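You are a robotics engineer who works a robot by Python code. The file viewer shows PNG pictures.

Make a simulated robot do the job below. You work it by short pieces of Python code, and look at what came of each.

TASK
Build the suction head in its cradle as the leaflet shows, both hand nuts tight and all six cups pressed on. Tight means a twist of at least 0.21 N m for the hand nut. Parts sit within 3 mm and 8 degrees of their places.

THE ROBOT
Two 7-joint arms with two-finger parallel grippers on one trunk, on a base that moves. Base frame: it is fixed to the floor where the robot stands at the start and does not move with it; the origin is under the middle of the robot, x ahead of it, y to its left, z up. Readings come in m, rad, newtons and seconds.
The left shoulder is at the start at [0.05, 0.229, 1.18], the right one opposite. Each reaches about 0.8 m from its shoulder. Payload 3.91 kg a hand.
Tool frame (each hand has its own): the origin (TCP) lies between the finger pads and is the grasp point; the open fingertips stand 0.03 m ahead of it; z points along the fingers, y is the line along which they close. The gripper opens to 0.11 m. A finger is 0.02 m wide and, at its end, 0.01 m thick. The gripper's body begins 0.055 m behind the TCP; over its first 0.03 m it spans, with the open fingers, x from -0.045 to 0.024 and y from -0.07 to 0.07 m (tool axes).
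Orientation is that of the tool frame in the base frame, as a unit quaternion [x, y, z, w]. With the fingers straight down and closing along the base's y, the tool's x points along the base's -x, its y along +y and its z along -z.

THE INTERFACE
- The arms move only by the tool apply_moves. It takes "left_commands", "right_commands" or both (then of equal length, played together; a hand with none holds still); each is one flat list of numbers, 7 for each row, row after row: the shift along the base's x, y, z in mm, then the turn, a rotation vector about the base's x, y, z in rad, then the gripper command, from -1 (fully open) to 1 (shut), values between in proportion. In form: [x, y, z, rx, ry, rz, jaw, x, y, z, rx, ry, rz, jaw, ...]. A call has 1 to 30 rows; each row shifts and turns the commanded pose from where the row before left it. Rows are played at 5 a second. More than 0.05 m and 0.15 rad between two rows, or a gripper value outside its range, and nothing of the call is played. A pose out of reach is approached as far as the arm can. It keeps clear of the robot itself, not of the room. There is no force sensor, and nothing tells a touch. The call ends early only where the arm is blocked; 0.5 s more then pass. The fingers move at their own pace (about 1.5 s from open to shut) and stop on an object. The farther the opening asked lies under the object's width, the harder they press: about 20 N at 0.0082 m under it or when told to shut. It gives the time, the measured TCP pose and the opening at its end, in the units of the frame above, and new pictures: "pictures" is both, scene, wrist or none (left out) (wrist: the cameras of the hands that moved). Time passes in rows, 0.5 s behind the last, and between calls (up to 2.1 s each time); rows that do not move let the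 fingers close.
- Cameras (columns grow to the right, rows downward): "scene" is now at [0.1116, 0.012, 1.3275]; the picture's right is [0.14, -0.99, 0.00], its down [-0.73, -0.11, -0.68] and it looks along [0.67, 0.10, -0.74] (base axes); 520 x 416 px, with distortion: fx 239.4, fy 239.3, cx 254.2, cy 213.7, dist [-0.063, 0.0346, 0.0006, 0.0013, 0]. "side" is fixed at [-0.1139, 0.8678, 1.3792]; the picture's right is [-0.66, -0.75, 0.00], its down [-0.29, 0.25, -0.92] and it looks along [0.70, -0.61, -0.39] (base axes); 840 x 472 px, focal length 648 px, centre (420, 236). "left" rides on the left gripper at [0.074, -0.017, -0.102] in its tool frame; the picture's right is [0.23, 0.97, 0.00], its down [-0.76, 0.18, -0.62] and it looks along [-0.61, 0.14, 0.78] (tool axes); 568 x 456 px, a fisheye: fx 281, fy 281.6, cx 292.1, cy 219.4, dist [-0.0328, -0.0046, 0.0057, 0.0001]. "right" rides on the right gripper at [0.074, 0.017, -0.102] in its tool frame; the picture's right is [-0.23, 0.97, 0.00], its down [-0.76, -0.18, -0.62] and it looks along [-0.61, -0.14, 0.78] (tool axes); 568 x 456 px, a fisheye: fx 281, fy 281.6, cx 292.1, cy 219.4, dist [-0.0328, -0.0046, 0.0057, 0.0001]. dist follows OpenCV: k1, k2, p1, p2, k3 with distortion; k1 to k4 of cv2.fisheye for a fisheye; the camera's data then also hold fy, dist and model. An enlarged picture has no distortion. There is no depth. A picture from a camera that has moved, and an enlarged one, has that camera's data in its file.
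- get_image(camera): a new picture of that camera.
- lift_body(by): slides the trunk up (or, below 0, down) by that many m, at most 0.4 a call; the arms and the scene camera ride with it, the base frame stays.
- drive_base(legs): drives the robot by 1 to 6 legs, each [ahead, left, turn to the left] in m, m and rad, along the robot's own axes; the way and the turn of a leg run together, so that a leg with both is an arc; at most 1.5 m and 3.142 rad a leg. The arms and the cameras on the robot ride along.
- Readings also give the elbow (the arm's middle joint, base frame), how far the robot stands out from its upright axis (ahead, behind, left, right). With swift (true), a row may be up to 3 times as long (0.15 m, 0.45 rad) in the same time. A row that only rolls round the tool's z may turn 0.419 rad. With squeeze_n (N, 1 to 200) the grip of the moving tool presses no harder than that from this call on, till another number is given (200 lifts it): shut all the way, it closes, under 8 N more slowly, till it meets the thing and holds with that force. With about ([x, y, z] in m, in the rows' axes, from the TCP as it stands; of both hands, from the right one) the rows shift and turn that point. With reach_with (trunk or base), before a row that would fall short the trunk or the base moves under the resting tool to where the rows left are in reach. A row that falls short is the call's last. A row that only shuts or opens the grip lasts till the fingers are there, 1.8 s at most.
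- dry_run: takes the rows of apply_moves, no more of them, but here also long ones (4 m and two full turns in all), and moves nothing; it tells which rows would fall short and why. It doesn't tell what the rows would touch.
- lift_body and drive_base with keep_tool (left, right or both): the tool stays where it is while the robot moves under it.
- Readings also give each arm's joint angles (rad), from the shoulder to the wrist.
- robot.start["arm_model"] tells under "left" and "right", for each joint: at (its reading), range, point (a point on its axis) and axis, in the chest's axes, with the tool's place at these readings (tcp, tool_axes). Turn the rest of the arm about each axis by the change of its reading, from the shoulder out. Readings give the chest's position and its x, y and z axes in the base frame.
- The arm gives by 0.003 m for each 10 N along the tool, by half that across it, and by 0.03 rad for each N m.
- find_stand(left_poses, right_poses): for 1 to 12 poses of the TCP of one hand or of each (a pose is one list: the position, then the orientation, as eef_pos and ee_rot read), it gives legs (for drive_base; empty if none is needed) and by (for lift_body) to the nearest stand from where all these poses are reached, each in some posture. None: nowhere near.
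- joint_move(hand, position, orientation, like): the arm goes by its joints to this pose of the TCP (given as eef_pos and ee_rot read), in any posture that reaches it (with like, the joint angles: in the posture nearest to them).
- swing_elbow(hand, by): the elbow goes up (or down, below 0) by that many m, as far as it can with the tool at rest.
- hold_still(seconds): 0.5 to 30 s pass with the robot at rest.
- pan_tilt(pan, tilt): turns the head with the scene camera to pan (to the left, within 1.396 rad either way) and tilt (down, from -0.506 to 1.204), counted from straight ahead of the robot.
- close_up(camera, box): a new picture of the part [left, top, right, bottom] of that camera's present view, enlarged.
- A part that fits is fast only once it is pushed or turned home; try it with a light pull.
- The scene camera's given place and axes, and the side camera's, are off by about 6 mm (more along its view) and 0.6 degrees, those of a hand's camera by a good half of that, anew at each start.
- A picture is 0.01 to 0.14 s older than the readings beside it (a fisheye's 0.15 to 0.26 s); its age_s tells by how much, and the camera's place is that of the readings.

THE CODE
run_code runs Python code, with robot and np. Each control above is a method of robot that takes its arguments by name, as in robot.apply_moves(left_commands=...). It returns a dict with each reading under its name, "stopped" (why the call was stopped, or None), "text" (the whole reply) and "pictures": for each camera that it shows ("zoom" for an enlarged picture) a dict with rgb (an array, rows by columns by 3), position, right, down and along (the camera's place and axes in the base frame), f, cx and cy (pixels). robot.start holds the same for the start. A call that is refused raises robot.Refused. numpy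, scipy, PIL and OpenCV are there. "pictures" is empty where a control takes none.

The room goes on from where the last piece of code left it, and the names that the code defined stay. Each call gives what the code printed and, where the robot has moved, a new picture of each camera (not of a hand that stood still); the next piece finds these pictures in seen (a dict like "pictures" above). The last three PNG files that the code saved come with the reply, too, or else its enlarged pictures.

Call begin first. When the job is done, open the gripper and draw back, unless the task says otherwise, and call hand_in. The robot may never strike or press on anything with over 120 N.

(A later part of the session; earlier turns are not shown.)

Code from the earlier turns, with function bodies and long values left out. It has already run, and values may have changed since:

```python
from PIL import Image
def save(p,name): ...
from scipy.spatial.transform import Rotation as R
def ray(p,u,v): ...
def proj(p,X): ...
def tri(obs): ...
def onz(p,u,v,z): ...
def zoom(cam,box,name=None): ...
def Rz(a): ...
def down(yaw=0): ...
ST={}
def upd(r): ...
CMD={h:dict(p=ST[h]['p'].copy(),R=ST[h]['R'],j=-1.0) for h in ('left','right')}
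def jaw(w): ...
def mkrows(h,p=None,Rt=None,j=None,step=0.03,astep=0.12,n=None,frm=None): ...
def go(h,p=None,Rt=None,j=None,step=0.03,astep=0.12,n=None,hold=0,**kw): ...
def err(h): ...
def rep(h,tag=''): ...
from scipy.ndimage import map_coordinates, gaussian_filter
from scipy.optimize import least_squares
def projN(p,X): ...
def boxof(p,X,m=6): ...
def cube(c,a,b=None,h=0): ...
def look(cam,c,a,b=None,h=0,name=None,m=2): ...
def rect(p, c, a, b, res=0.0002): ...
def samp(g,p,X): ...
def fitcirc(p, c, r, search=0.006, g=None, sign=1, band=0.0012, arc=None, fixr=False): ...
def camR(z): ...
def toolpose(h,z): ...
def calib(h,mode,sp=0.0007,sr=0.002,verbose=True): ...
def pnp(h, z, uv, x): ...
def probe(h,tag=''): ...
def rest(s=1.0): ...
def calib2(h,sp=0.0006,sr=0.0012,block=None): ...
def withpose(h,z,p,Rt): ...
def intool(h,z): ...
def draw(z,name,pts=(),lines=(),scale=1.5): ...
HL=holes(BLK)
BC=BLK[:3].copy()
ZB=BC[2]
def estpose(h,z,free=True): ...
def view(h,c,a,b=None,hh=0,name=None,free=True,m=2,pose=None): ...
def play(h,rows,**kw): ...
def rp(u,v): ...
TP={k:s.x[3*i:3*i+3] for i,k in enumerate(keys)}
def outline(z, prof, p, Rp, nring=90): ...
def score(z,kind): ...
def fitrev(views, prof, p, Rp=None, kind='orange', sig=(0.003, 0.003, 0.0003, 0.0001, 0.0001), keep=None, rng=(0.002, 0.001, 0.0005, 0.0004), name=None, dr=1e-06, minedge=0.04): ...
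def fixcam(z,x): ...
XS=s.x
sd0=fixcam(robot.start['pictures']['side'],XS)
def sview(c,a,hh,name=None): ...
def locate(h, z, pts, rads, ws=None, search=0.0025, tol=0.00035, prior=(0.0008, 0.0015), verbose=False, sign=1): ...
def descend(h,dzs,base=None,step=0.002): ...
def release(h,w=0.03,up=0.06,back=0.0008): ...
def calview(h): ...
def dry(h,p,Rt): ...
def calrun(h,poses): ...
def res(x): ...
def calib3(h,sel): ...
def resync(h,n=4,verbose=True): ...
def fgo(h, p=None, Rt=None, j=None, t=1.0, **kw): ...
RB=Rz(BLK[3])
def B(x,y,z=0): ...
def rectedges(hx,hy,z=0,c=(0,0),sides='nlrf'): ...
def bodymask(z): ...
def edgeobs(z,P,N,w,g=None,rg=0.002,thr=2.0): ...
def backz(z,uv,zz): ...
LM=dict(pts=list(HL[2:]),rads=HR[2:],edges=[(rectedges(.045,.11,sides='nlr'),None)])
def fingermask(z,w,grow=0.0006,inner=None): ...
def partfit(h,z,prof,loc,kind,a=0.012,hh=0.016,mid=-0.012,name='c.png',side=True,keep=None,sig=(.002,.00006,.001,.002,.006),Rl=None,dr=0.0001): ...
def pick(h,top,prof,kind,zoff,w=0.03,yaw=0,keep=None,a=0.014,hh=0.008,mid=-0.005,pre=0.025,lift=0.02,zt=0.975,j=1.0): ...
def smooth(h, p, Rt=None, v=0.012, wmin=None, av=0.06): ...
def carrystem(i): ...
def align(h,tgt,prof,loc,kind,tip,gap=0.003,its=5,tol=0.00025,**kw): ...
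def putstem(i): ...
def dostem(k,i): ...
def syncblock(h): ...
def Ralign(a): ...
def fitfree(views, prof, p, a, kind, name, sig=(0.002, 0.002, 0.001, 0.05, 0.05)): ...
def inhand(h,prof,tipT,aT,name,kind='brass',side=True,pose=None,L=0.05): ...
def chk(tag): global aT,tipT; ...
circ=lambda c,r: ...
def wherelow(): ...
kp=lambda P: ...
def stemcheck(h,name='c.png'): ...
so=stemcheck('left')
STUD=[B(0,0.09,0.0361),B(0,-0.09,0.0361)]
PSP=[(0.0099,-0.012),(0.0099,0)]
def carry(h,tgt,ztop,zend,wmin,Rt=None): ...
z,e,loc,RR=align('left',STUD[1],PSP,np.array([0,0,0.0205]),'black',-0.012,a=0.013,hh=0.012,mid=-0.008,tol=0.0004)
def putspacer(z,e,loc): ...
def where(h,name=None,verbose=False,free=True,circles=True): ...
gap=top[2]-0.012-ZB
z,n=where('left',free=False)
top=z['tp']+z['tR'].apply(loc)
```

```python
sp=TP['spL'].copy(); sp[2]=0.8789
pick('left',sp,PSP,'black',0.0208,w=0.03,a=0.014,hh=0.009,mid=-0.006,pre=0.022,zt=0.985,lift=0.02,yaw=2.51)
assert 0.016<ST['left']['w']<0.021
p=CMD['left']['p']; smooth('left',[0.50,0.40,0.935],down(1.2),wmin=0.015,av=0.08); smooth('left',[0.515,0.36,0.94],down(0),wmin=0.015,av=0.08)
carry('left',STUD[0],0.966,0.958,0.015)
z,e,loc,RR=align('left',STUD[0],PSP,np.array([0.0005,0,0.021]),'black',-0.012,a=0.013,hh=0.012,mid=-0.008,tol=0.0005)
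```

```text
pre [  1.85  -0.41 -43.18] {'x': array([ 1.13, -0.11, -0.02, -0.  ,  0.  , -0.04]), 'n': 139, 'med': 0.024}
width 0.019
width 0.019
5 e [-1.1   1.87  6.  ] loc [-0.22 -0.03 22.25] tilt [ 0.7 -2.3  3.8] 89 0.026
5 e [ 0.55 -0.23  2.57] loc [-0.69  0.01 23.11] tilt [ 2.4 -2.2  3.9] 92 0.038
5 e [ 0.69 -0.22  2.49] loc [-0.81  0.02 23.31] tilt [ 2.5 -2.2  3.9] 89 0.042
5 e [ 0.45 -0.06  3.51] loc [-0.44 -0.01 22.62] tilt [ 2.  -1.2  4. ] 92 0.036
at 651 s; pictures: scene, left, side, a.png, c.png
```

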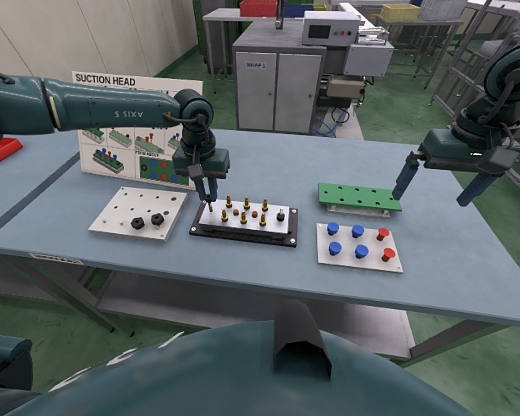

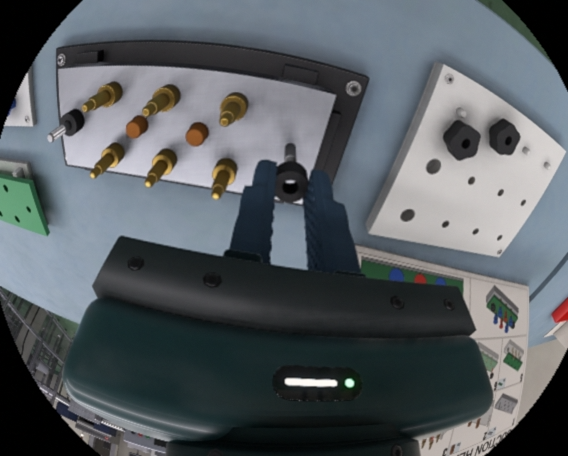

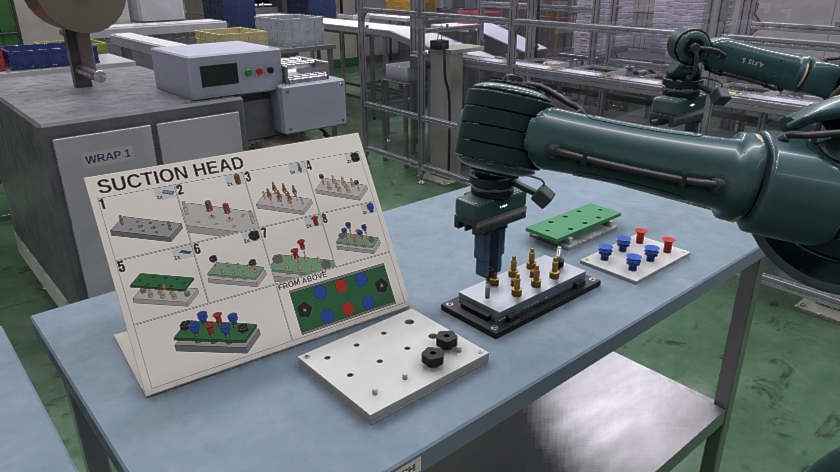

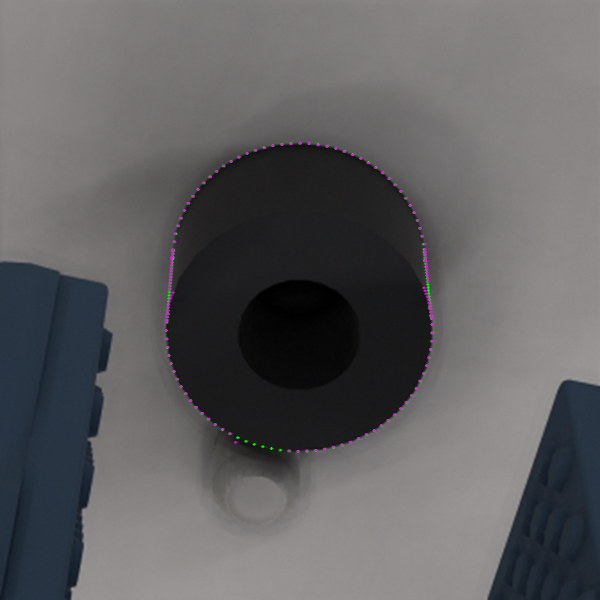

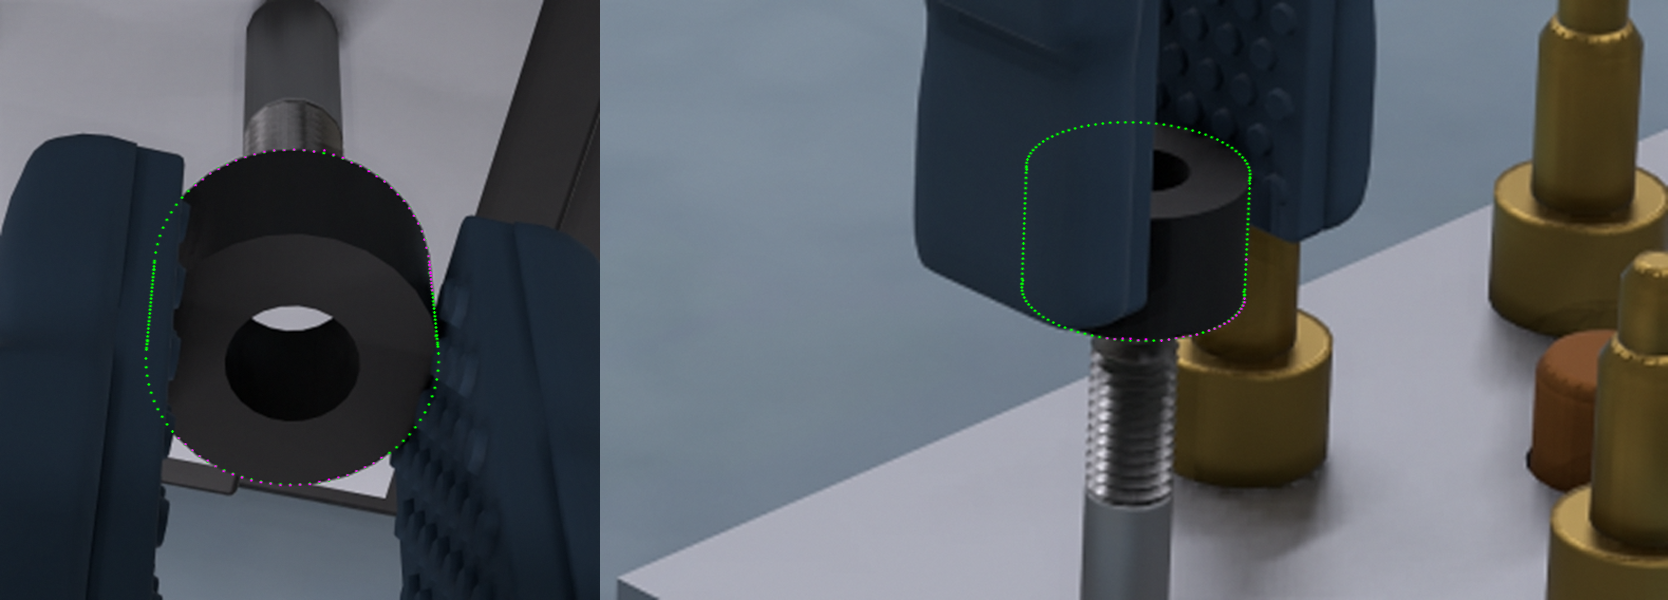

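```python
putspacer(z,e,loc); syncblock('left')
sview(BC+[0,0,0.018],0.065,0.025,'b.png')
go('left',[0.49,0.42,1.02])
fgo('right',[0.60,-0.2,1.02],down(0),j=-1); resync('right',4)
PV=[]
for p,yaw in [([0.61,-0.2,1.0],0),([0.625,-0.2,1.0],-1.57)]:
    print(dry('right',p,down(yaw))['text'])
    fgo('right',p,down(yaw)); rep('right'); PV.append(view('right',[0.63,-0.2,0.876],0.06,0.125,0.005))
Image.fromarray(rect(PV[0],[0.63,-0.2,0.876],0.07,0.13,0.00025)).save('a.png'); Image.fromarray(rect(PV[1],[0.63,-0.2,0.876],0.07,0.13,0.00025)).save('c.png')
```

```text
base 0.94
 cmd z 0.9489 lag [-0.65  1.65 -0.41] n 5 read [-0.2  2.5 -0.6] w 0.0179
 cmd z 0.9429 lag [-0.75  1.52  0.36] n 5 read [-0.7  2.2  0. ] w 0.0179
 cmd z 0.9309 lag [-0.68  1.51  0.3 ] n 6 read [-1.3  1.6 -0.2] w 0.0179
 cmd z 0.9199 lag [-0.67  1.6  -0.1 ] n 5 read [-1.3  3.1 -0.4] w 0.0179
gap 3.0561180298945834
 cmd z 0.9156 lag [-0.66  1.44  1.67] n 5 read [-0.4  2.4  1.4] w 0.0179
top 12.576077594734226
sync [-0.95  0.55  0.19] [ 2.1 -2.   4.1] 7
resync [-0.4 -1.1 -0.5] [ 0.2 -5.9  4.7]
every row is in reach
 right p [ 0.6101 -0.2004  0.9998] dp [ 0.1 -0.4 -0.2] dr [ 0.  4. -4.] w 0.1099 q7 -2.613 t 676.3
every row is in reach
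 right p [ 0.6251 -0.2003  1.0008] dp [ 0.1 -0.3  0.8] dr [ 2.8 -2.8 -3.6] w 0.1099 q7 -1.115 t 680.4
at 680 s; pictures: scene, right, left, side, b.png, a.png, c.png
```

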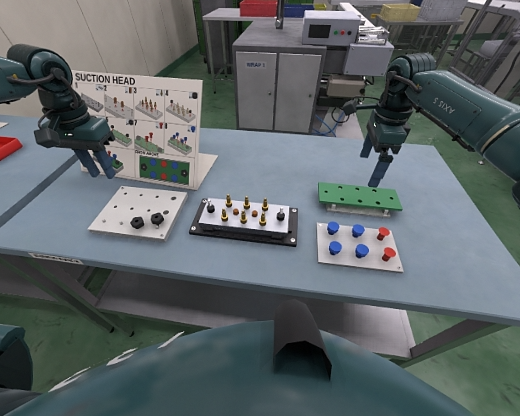

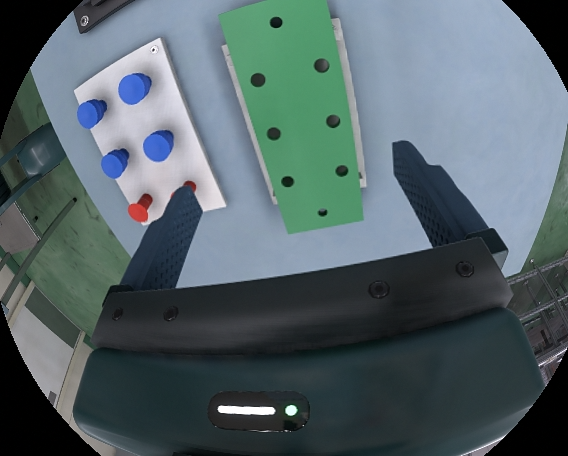

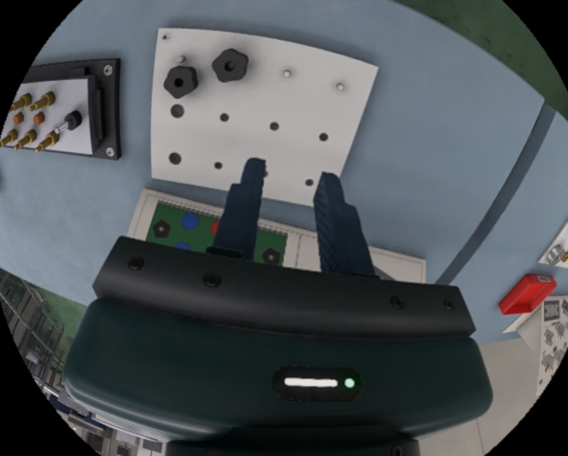

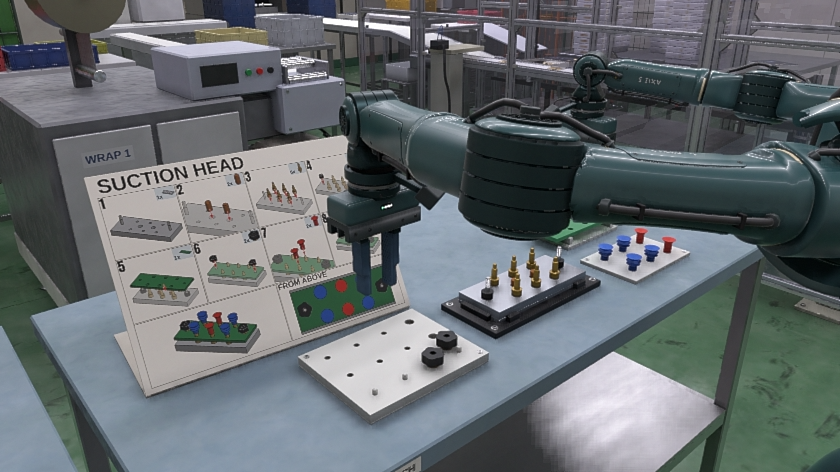

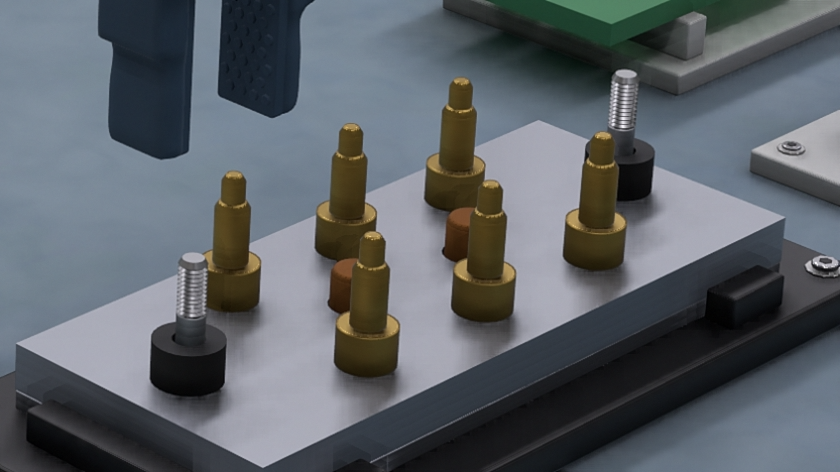

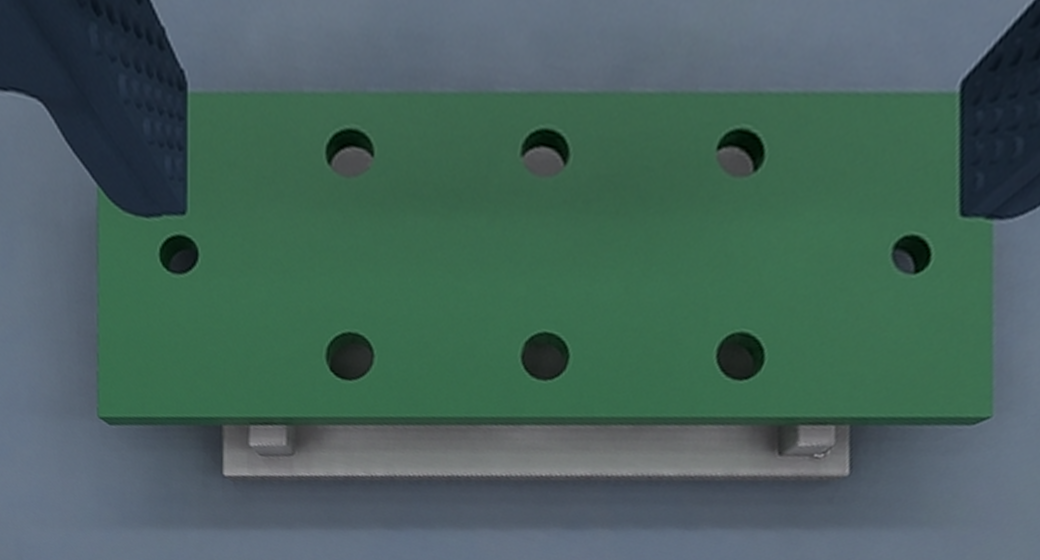

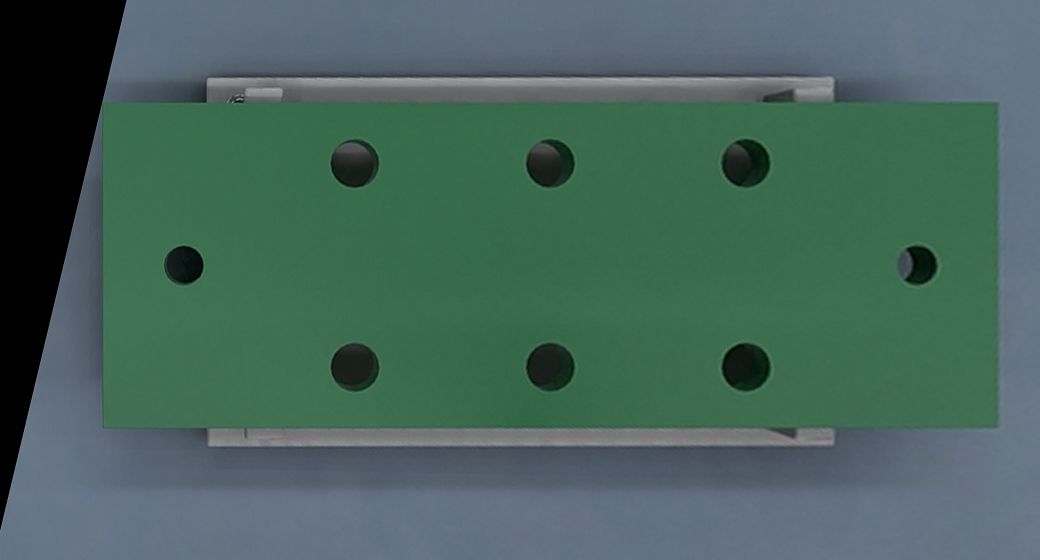

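```python
PH=np.array([[0,.09,0],[0,-.09,0]]+[[a*.025,b*.048,0] for a in(1,-1) for b in(1,0,-1)]); PR=[0.0047]*2+[0.006]*6
def platefit(views,c,Rp,sig=(.003,.003,.003,.02,.02,.02),search=0.004,verbose=False):
    c=np.array(c,float); x=np.zeros(6); sg=np.array(sig); th=np.linspace(0,2*np.pi,24); U=np.stack([np.cos(th),np.sin(th),0*th],1)
    pose=lambda x:(c+x[:3],R.from_rotvec(x[3:])*Rp)
    for sr in(search,0.0009):
        ob=[]; cc,RR=pose(x)
        for z in views:
            g=gaussian_filter(score(z,'green')*100+z['rgb'][...,1]*0.6,0.5); Hh,Wd=g.shape; m=z.get('mask')
            for i,(hp,r_) in enumerate(zip(PH,PR)):
                X=cc+RR.apply(hp); uv=projN(z,X+U*(r_+0.001))
                if uv.min()<3 or uv[:,0].max()>Wd-3 or uv[:,1].max()>Hh-3: continue
                if m is not None and m[uv[:,1].astype(int),uv[:,0].astype(int)].mean()>30: continue
                p_,rr,e=fitcirc(z,X,r_,sr,g,band=0.0007)
                if verbose and sr<0.001: print('  ',i,np.round((p_-X)*1000,2),round(rr*1000,2),round(e*1000,3))
                if abs(rr-r_)<0.0004 and e<0.00012: ob.append((z,hp,projN(z,p_)))
        def res(x):
            cc,RR=pose(x); return np.r_[np.concatenate([(projN(z,cc+RR.apply(hp))-uv)*np.linalg.norm(cc-z['position'])/z['f']/z.get('sg',0.00007) for z,hp,uv in ob]),x/sg]
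        s=least_squares(res,x,x_scale=1e-3,loss='soft_l1',f_scale=2); x=s.x
    return pose(x)+(len(ob),round(float(np.abs(s.fun[:-6]).mean()),2))
for z in PV:
    z['mask']=fingermask(z,0.11); pc,pR,n,e=platefit([z],[0.6345,-0.2065,0.8797],R.identity(),sig=(.003,.003,.003,.002,.002,.02),verbose=True); print(pc,pR.as_rotvec(),n,e)
zs=sview(pc,0.09,0.02,'a.png')
print(dry('right',[pc[0],pc[1],0.895],down(-np.pi/2))['text'],ST['chest'])
print(dry('right',[BC[0],BC[1],0.915],down(-np.pi/2))['text'])
print(dry('right',[0.541,0.143,0.925],down(0))['text'])
```

```text
0 [0.03 0.02 0.  ] 4.73 0.059
   1 [ 0.   -0.02  0.  ] 4.72 0.068
   2 [-0.07  0.    0.  ] 5.87 0.061
   3 [-0.05 -0.02  0.  ] 5.82 0.067
   4 [-0.01  0.    0.  ] 5.79 0.06
   5 [0.01 0.01 0.  ] 5.82 0.053
   6 [ 0.05 -0.02  0.  ] 5.82 0.057
   7 [-0.01 -0.01  0.  ] 5.81 0.064
[ 0.6348 -0.2058  0.8798] [-0.0001  0.0017 -0.0003] 8 0.26
   0 [ 0.06 -0.13  0.  ] 4.47 0.066
   1 [ 0.02 -0.01  0.  ] 4.74 0.062
   2 [0.03 0.11 0.  ] 5.86 0.06
   3 [0.04 0.01 0.  ] 5.88 0.056
   4 [ 0.06 -0.02  0.  ] 5.85 0.06
   5 [-0.17  0.08  0.  ] 5.87 0.057
   6 [-0.13 -0.02  0.  ] 5.83 0.061
   7 [-0.03  0.02  0.  ] 5.86 0.058
[ 0.634  -0.2062  0.8796] [-0.0023  0.0006 -0.0002] 8 1.05
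every row is in reach [0.0009, 0.0007, 1.1793]
every row is in reach
right hand would fall short: row 12 (row 12: joint 2 at its end (1 is at the shoulder); short by 0.031 m and 0.14 rad; no clear posture reaches the last pose from here; it does with the base 0.1 m ahead and 0.0 to the left; it does with the tool turned by [0.367, -0.367, 0.0] rad about the base axes; with reach_with the robot looks for a place from which the rows are in reach)
at 680 s; pictures: scene, side, a.png
```

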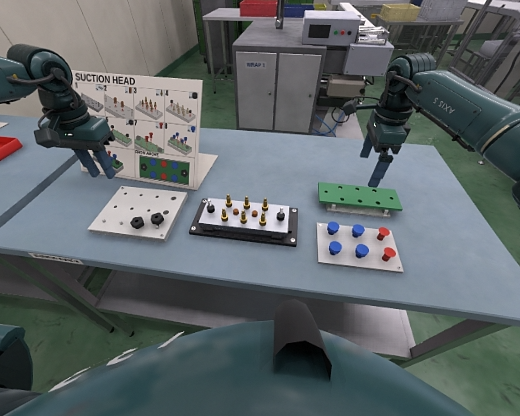

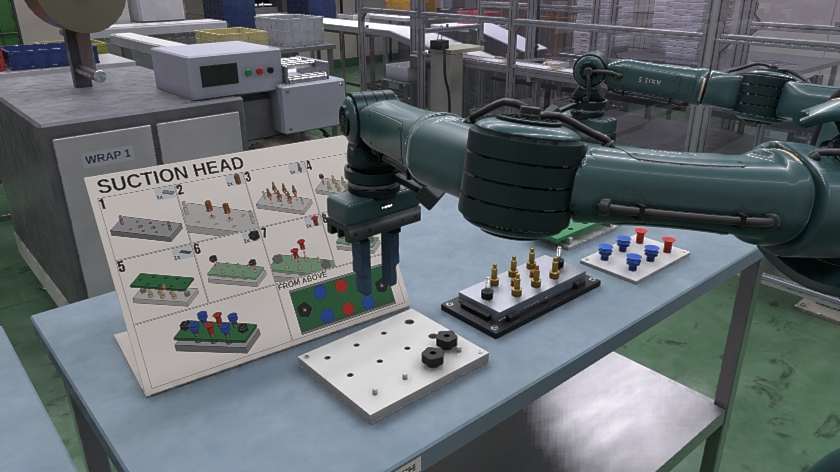

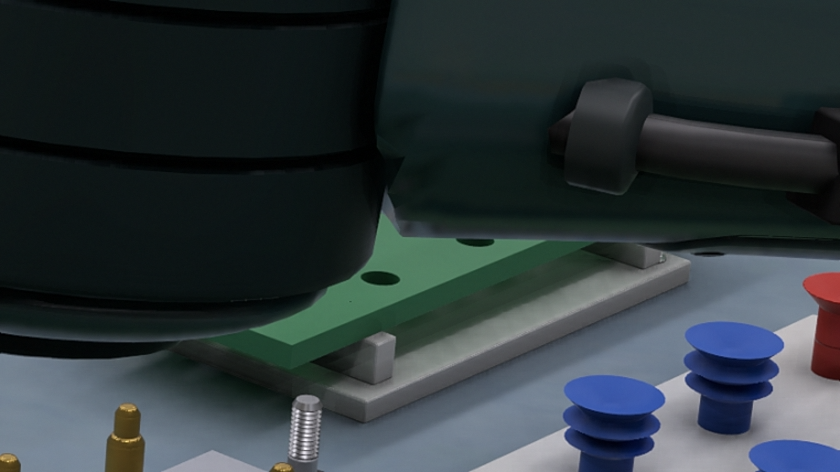

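```python
go('left',[0.45,0.38,1.14])
fgo('right',[0.6344,-0.2061,0.935],down(-np.pi/2),j=jaw(0.1),step=0.015); rep('right')
z=view('right',pc+[0,0.02,0],0.04,0.085); z['mask']=fingermask(z,ST['right']['w']); pc2,pR,n,e=platefit([z],[0.6344,-0.2061,0.8797],R.identity(),sig=(.003,.003,.003,.002,.002,.02)); d=pc2-z['tp']; dy=(pR*(z['tR']*down(-np.pi/2).inv()).inv()).as_rotvec(); print(d*1000,dy*1000,n,e)
go('right',CMD['right']['p']+[d[0],d[1],d[2]+0.0188],R.from_rotvec(dy)*CMD['right']['R'],step=0.007); rest(0.8); rep('right')
go('right',j=1.0); rest(0.8); rep('right')
go('right',CMD['right']['p']+[0,0,0.012],step=0.003); rest(1.0); rep('right')
def plateinhand(locp,locR,pose=None,side=False,name=None):
    raw=robot.get_image(camera='right')['pictures']['right']; pose=pose or estpose('right',raw); c=pose[0]+pose[1].apply(locp); Rp=pose[1]*locR
    vs=[view('right',c+[0,0.055,0],0.034,0.044,pose=pose),view('right',c+[0,-0.045,0],0.034,0.055,pose=pose)]
    for z in vs: z['mask']=fingermask(z,ST['right']['w'])|(bodymask(z)*255).astype(np.uint8)
    c,Rp,n,e=platefit(vs,c,Rp,search=0.003)
    if name: Image.fromarray(np.concatenate([z['rgb'] for z in vs],1)).save(name)
    return c,Rp,pose[1].inv().apply(c-pose[0]),pose[1].inv()*Rp,n,e
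locp=np.array([0,0,0.0188]); locR=down(-np.pi/2).inv()
c,Rp,locp,locR,n,e=plateinhand(locp,locR,name='a.png'); print(locp*1000,Rp.as_rotvec()*1000,n,e)
sview(c,0.09,0.02,'b.png');
```

```text
right p [ 0.635  -0.2045  0.9357] dp [0.6 1.6 0.7] dr [ 2.8 -2.8 -2.8] w 0.0998 q7 -1.185 t 684.1
[  0.4289  -0.4386 -55.8739] [-1.7574  1.4891  2.9171] 6 0.26
 right p [ 0.6359 -0.2067  0.8975] dp [ 1.1 -0.2 -0.4] dr [ 4.6 -4.3 -5.7] w 0.0998 q7 -1.222 t 686.4
 right p [ 0.6359 -0.2068  0.8976] dp [ 1.1 -0.3 -0.3] dr [ 4.6 -4.3 -5.7] w 0.0797 q7 -1.222 t 688.4
 right p [ 0.6367 -0.2064  0.9096] dp [ 1.9  0.1 -0.3] dr [ 6.  -2.9 -5.7] w 0.0797 q7 -1.211 t 690.8
[ 0.3799  0.2543 18.3272] [ 1.5094 -2.0731 -0.486 ] 5 0.07
at 691 s; pictures: scene, right, left, side, a.png, b.png
```

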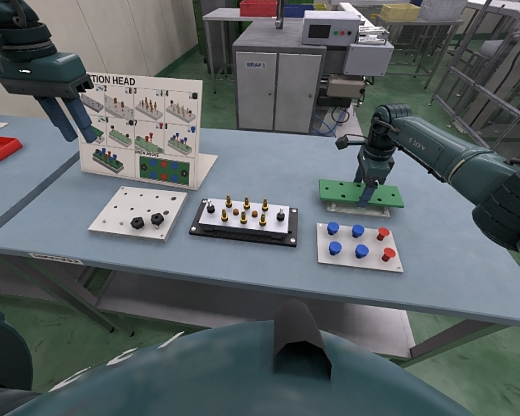

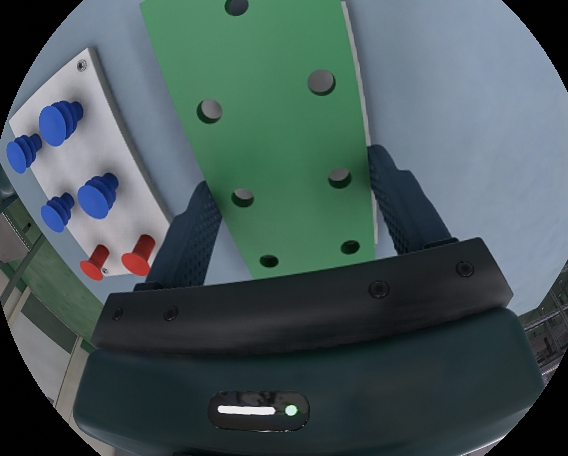

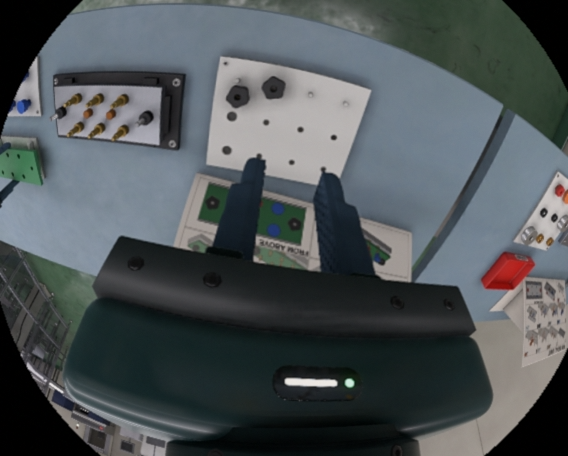

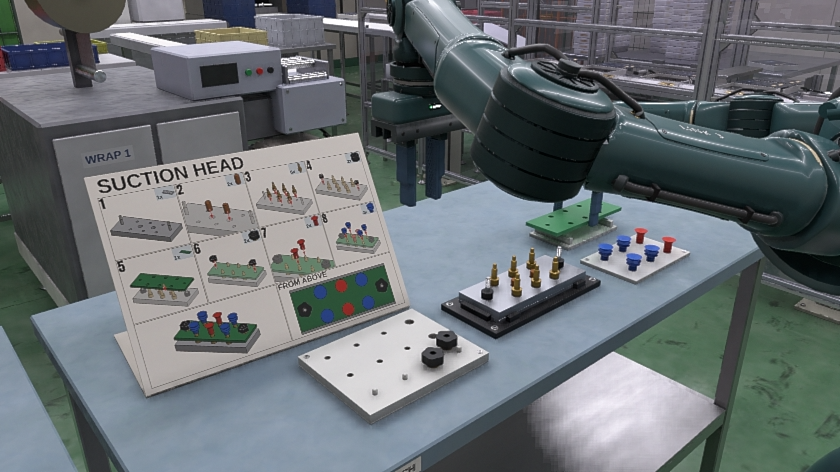

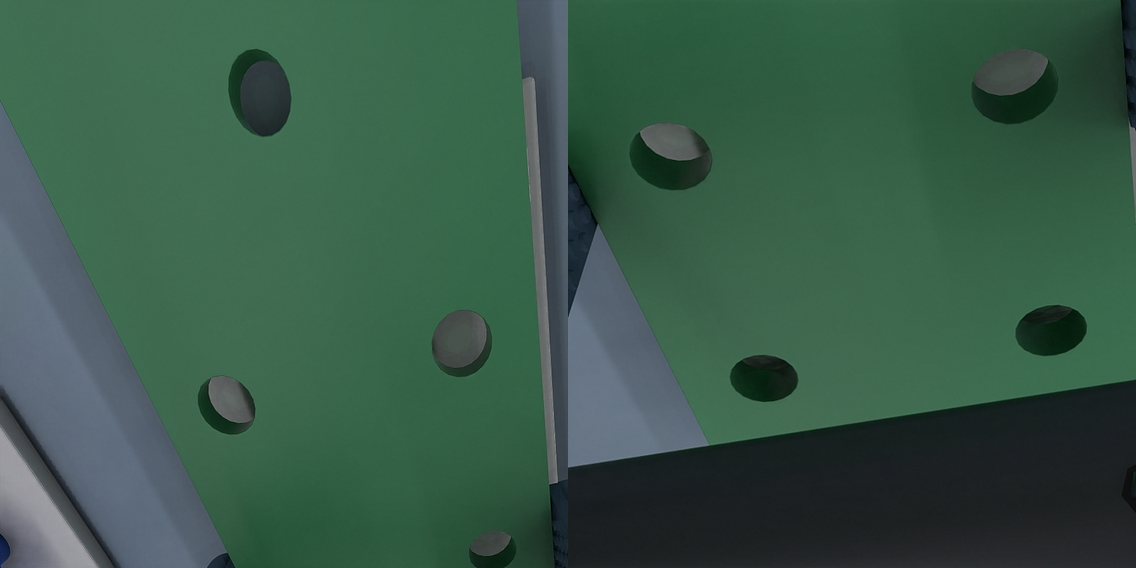

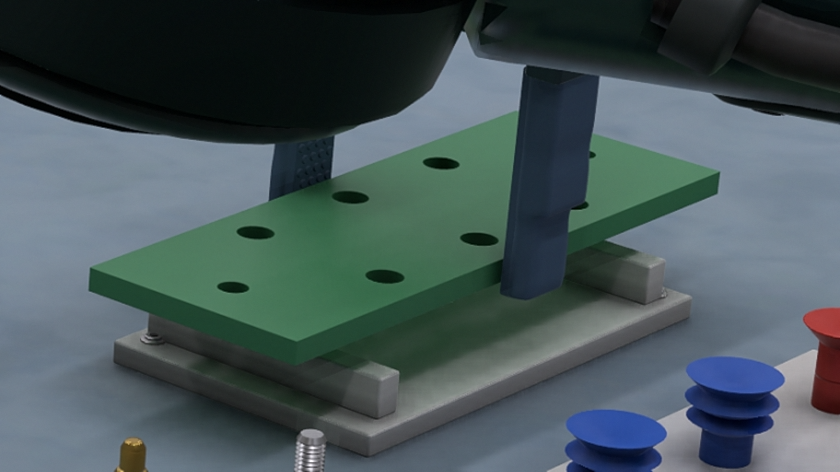

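```python
p=CMD['right']['p']; smooth('right',[p[0],p[1],0.968],wmin=0.07,v=0.008)
smooth('right',[0.53,-0.06,0.968],wmin=0.07); smooth('right',[BC[0]-0.001,BC[1],0.968],wmin=0.07); smooth('right',[BC[0]-0.001,BC[1],0.954],wmin=0.07,v=0.006); rest(1.2); rep('right')
def platepose(name='a.png'):
    global locp,locR
    c,Rp,locp,locR,n,e=plateinhand(locp,locR,name=name)
    zs=[fixcam(zoom('side',boxof(sd0,cube(c+[0,s*0.055,0],0.04,0.058,0.003),1)),XS) for s in(1,-1)]
    pose=(c-(Rp*locR.inv()).apply(locp),Rp*locR.inv())
    for z in zs: z.update(tp=pose[0],tR=pose[1],sg=0.0001); z['mask']=fingermask(z,ST['right']['w'])
    c2,R2,n2,e2=platefit(zs,c,Rp,sig=(.0007,.0007,.0005,.002,.002,.002),search=0.003)
    print('hand',np.round((c-BC)*1000,2),np.round((Rp*RB.inv()).as_rotvec()*1000,1),n,e,'loc',np.round(locp*1000,2),'| with side',np.round((c2-BC)*1000,2),np.round((R2*RB.inv()).as_rotvec()*1000,1),n2,e2)
    return c2,R2,(c2-(R2*locR.inv()).apply(locp),R2*locR.inv())
c,Rp,pose=platepose()
zb=view('right',c+[0,0.065,-0.005],0.032,0.036,pose=pose)
draw(zb,'b.png',lines=[circ(STUD[0],0.0027),circ(STUD[0]-[0,0,.0013],0.004)]+[circ(HL[i]+so[i-2],0.0019) for i in(2,5)])
sview(c-[0,0,0.015],0.085,0.02,'c.png');
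```

```text
right p [0.5149 0.0951 0.9536] dp [ 0.8  1.  -0.4] dr [ 6.  -2.9 -5.7] w 0.0797 q7 -0.518 t 703.0
hand [-0.9   1.29 53.49] [-1.6 -2.4 -0.2] 5 0.37 loc [ 0.37  0.28 18.49] | with side [-0.46  1.41 53.44] [ 1.5 -0.1 -0.5] 5 0.28
at 703 s; pictures: scene, right, side, a.png, b.png, c.png
```

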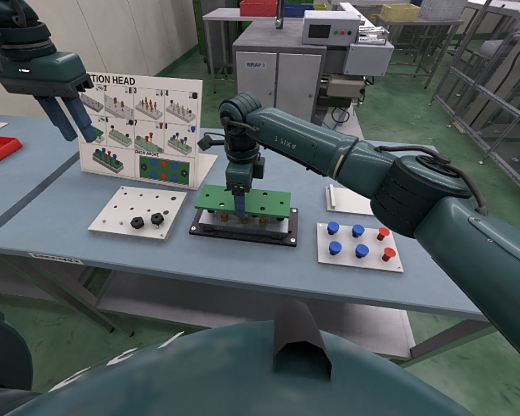

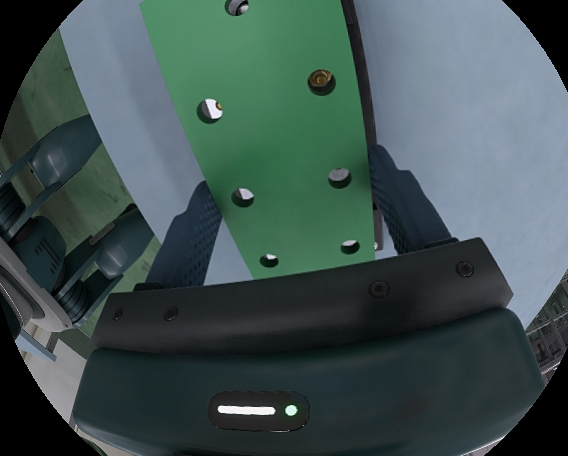

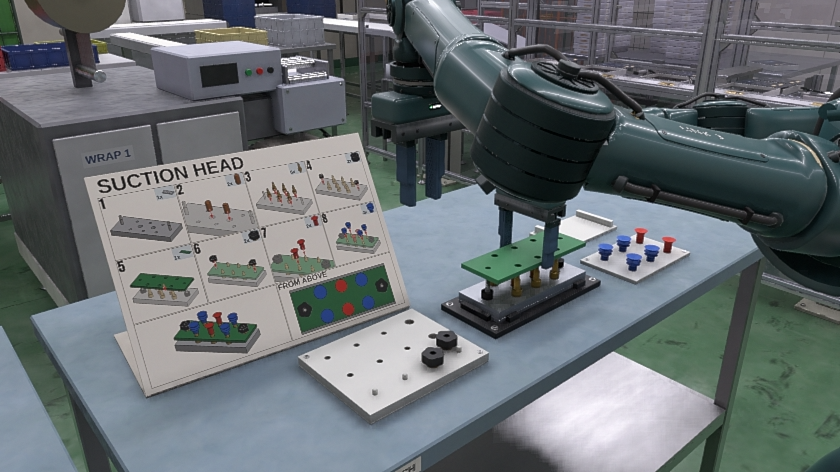

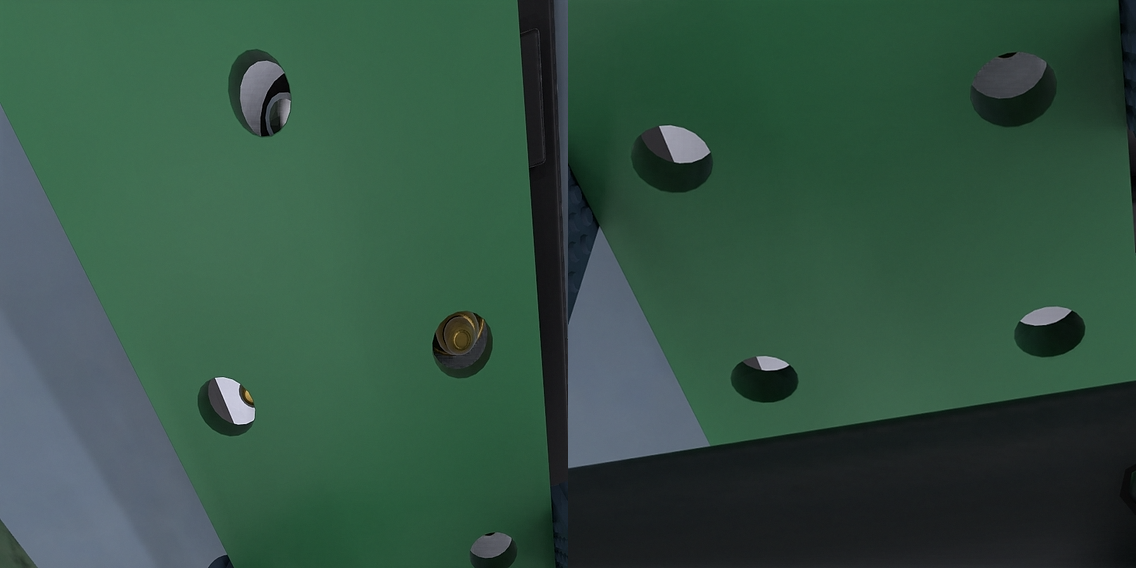

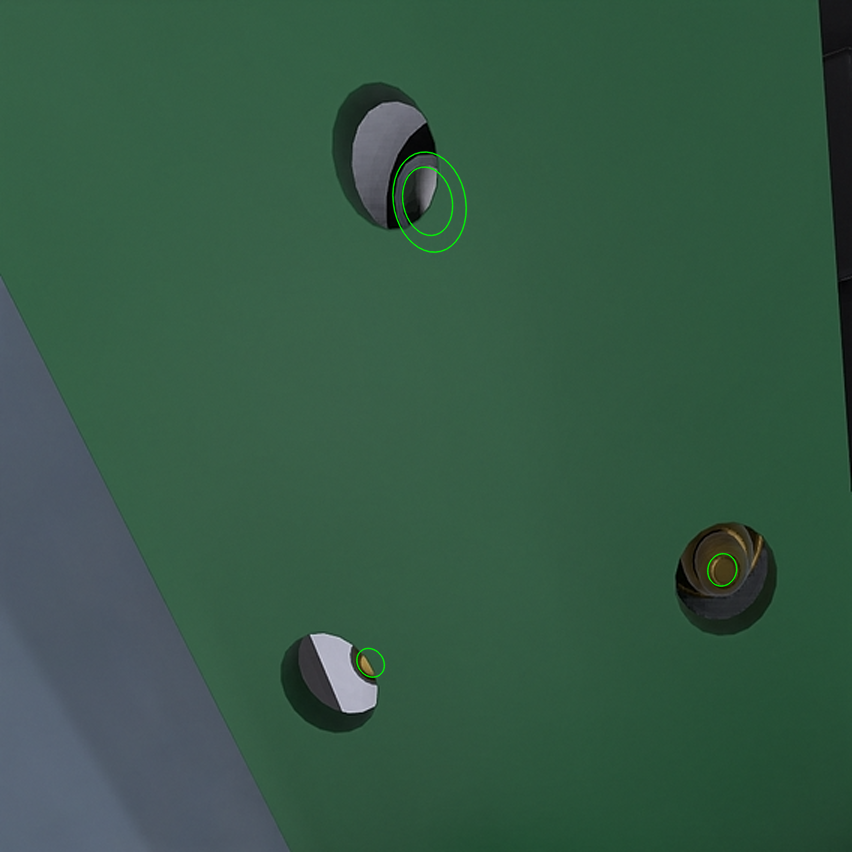

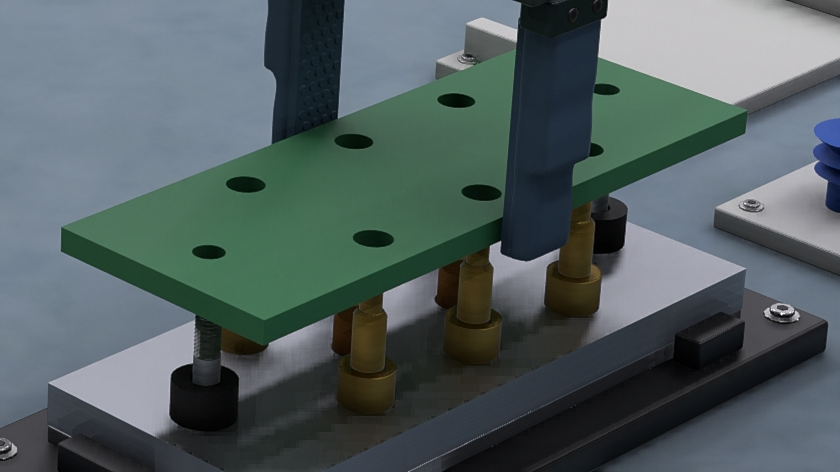

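```python
for it in range(3):
    d=(c-BC)-[0,0,0.048]
    if np.abs(d[:2]).max()<0.00055 and abs(d[2])<0.001: break
    go('right',CMD['right']['p']-d,step=0.003); rest(1.0); c,Rp,pose=platepose()
assert np.abs((c-BC)[:2]).max()<0.0008
for dz in(0.006,0.006,0.007,0.006):
    z0=c[2]; go('right',CMD['right']['p']-[0,0,dz],step=0.002); rest(0.8); c,Rp,pose=platepose(); print('  moved',round((z0-c[2])*1000,1),'of',dz*1000,np.round(err('right')[0],1))
    if z0-c[2]<dz-0.0015 or np.abs((Rp*RB.inv()).as_rotvec()).max()>0.012: print('held up'); break
sview(c-[0,0,0.005],0.085,0.02,'c.png');
```

```text
hand [-0.52 -0.   47.87] [ 4.5  2.  -0.8] 5 0.3 loc [ 0.32  0.22 18.55] | with side [-0.27  0.3  47.83] [ 2.2  1.8 -1. ] 6 0.27
hand [-0.86 -0.3  42.09] [ 1.7  0.  -1.1] 5 0.33 loc [ 0.33  0.23 18.42] | with side [ 0.37 -0.09 42.68] [ 1.4  0.5 -1.5] 4 0.29
  moved 5.2 of 6.0 [-0.4  0.6  0.4]
hand [-0.19  0.06 36.77] [-7.1  4.8  0.3] 5 0.66 loc [ 0.38  0.28 18.29] | with side [ 0.23  0.21 36.73] [-3.6  6.3  0.1] 2 0.43
  moved 5.9 of 6.0 [0.6 1.7 0.8]
hand [-0.12 -0.34 29.82] [-8.7 12.7  0.6] 4 0.26 loc [ 0.37  0.32 18.11] | with side [ 0.09 -0.   29.58] [-3.6 11.  -0.4] 3 1.01
  moved 7.2 of 7.0 [1.2 1.3 0.1]
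Traceback (most recent call last):
  File "code56", line 7, in <module>
    z0=c[2]; go('right',CMD['right']['p']-[0,0,dz],step=0.002); rest(0.8); c,Rp,pose=platepose(); print('  moved',round((z0-c[2])*1000,1),'of',dz*1000,np.round(err('right')[0],1))
                                                                                     ~~~~~~~~~^^
  File "code55", line 9, in platepose
    c2,R2,n2,e2=platefit(zs,c,Rp,sig=(.0007,.0007,.0005,.002,.002,.002),search=0.003)
                ~~~~~~~~^^^^^^^^^^^^^^^^^^^^^^^^^^^^^^^^^^^^^^^^^^^^^^^^^^^^^^^^^^^^^
  File "code53", line 18, in platefit
    s=least_squares(res,x,x_scale=1e-3,loss='soft_l1',f_scale=2); x=s.x
  File "code53", line 17, in res
    cc,RR=pose(x); return np.r_[np.concatenate([(projN(z,cc+RR.apply(hp))-uv)*np.linalg.norm(cc-z['position'])/z['f']/z.get('sg',0.00007) for z,hp,uv in ob]),x/sg]
                                ~~~~~~~~~~~~~~^^^^^^^^^^^^^^^^^^^^^^^^^^^^^^^^^^^^^^^^^^^^^^^^^^^^^^^^^^^^^^^^^^^^^^^^^^^^^^^^^^^^^^^^^^^^^^^^^^^^^^^^^^^^^^^
ValueError: need at least one array to concatenate
at 713 s; pictures: scene, right, side, a.png
```

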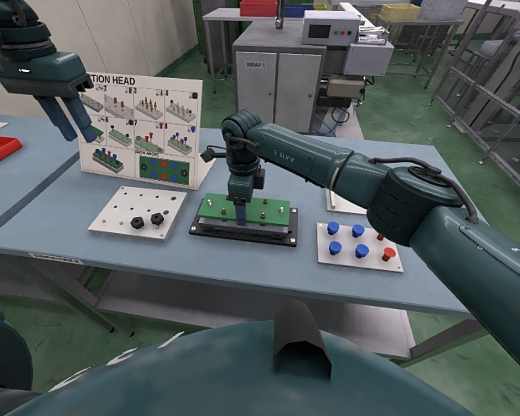

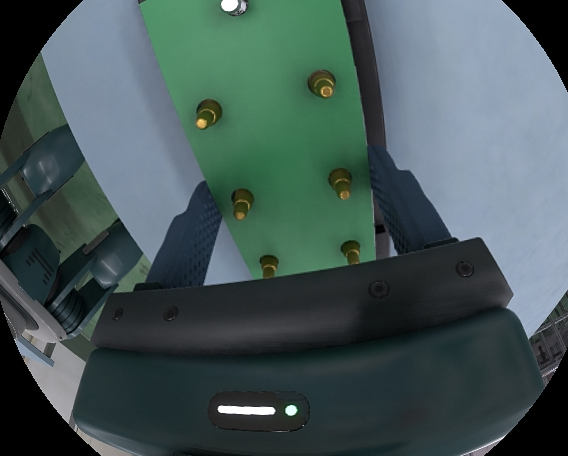

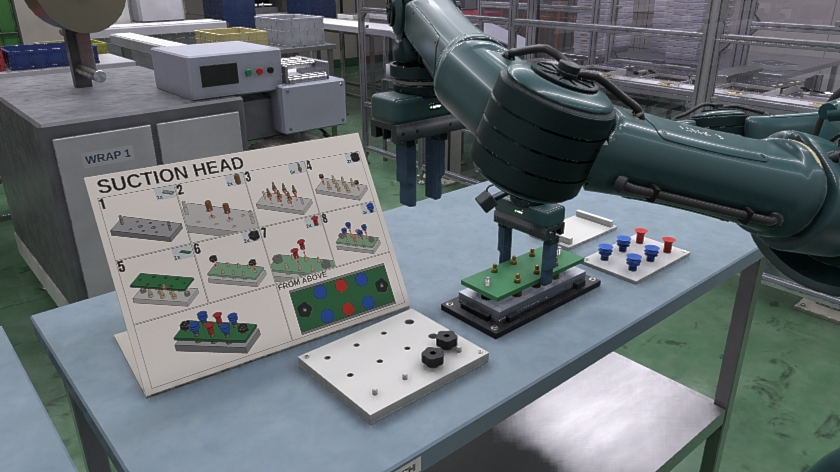

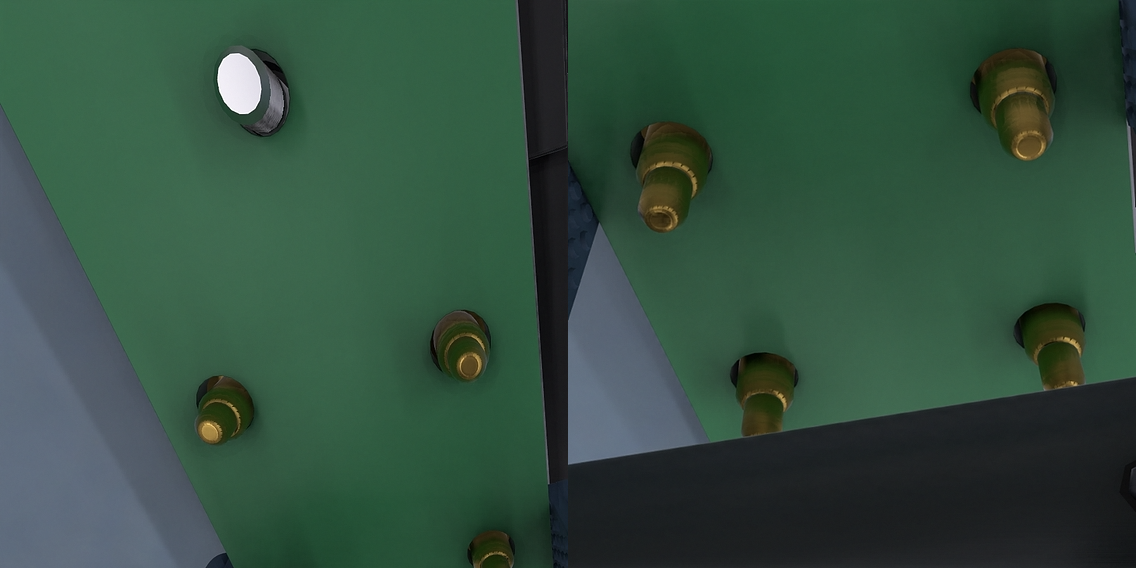

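```python
rep('right')
for dz in(0.003,0.002,0.0015):
    go('right',CMD['right']['p']-[0,0,dz],step=0.0015); rest(0.8); rep('right'); print((ST['right']['p'][2]-0.0184-ZB)*1000)
go('right',CMD['right']['p']+[0,0,0.001]); go('right',j=jaw(0.1)); rest(0.6)
go('right',CMD['right']['p']+[0,0,0.025],step=0.006); go('right',CMD['right']['p']+[0,0,0.045],step=0.015)
sview(BC+[0,0,0.018],0.085,0.02,'c.png')
fgo('right',[0.50,0.06,0.99],down(0),j=-1); z,n=where('right',verbose=True)
zb=view('right',BC+[0,0,.02],0.05,0.118,pose=(z['tp'],z['tR']))
Image.fromarray(rect(zb,BC+[0,0,.02],0.07,0.13,0.00025)).save('a.png')
go('right',[0.48,-0.25,1.05])
```

```text
right p [0.5148 0.0939 0.9239] dp [0.2 1.3 0.3] dr [ 6.  -2.9 -5.7] w 0.0797 q7 -0.532 t 712.5
 right p [0.5153 0.0946 0.9196] dp [ 0.7  2.  -1. ] dr [ 6.  -2.9 -5.7] w 0.0797 q7 -0.536 t 714.1
19.11106747352831
 right p [0.5147 0.0939 0.9203] dp [0.1 1.3 1.7] dr [ 6.  -2.9 -5.7] w 0.0797 q7 -0.532 t 715.7
19.811067473528343
 right p [0.5147 0.0939 0.9203] dp [0.1 1.3 3.2] dr [ 6.  -2.9 -5.7] w 0.0797 q7 -0.534 t 716.8
19.811067473528343
where: edge pts 132 d [ 0.67  0.05 -0.03  0.08 -0.54 -0.95] med 0.12
at 728 s; pictures: scene, right, side, c.png, a.png
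```

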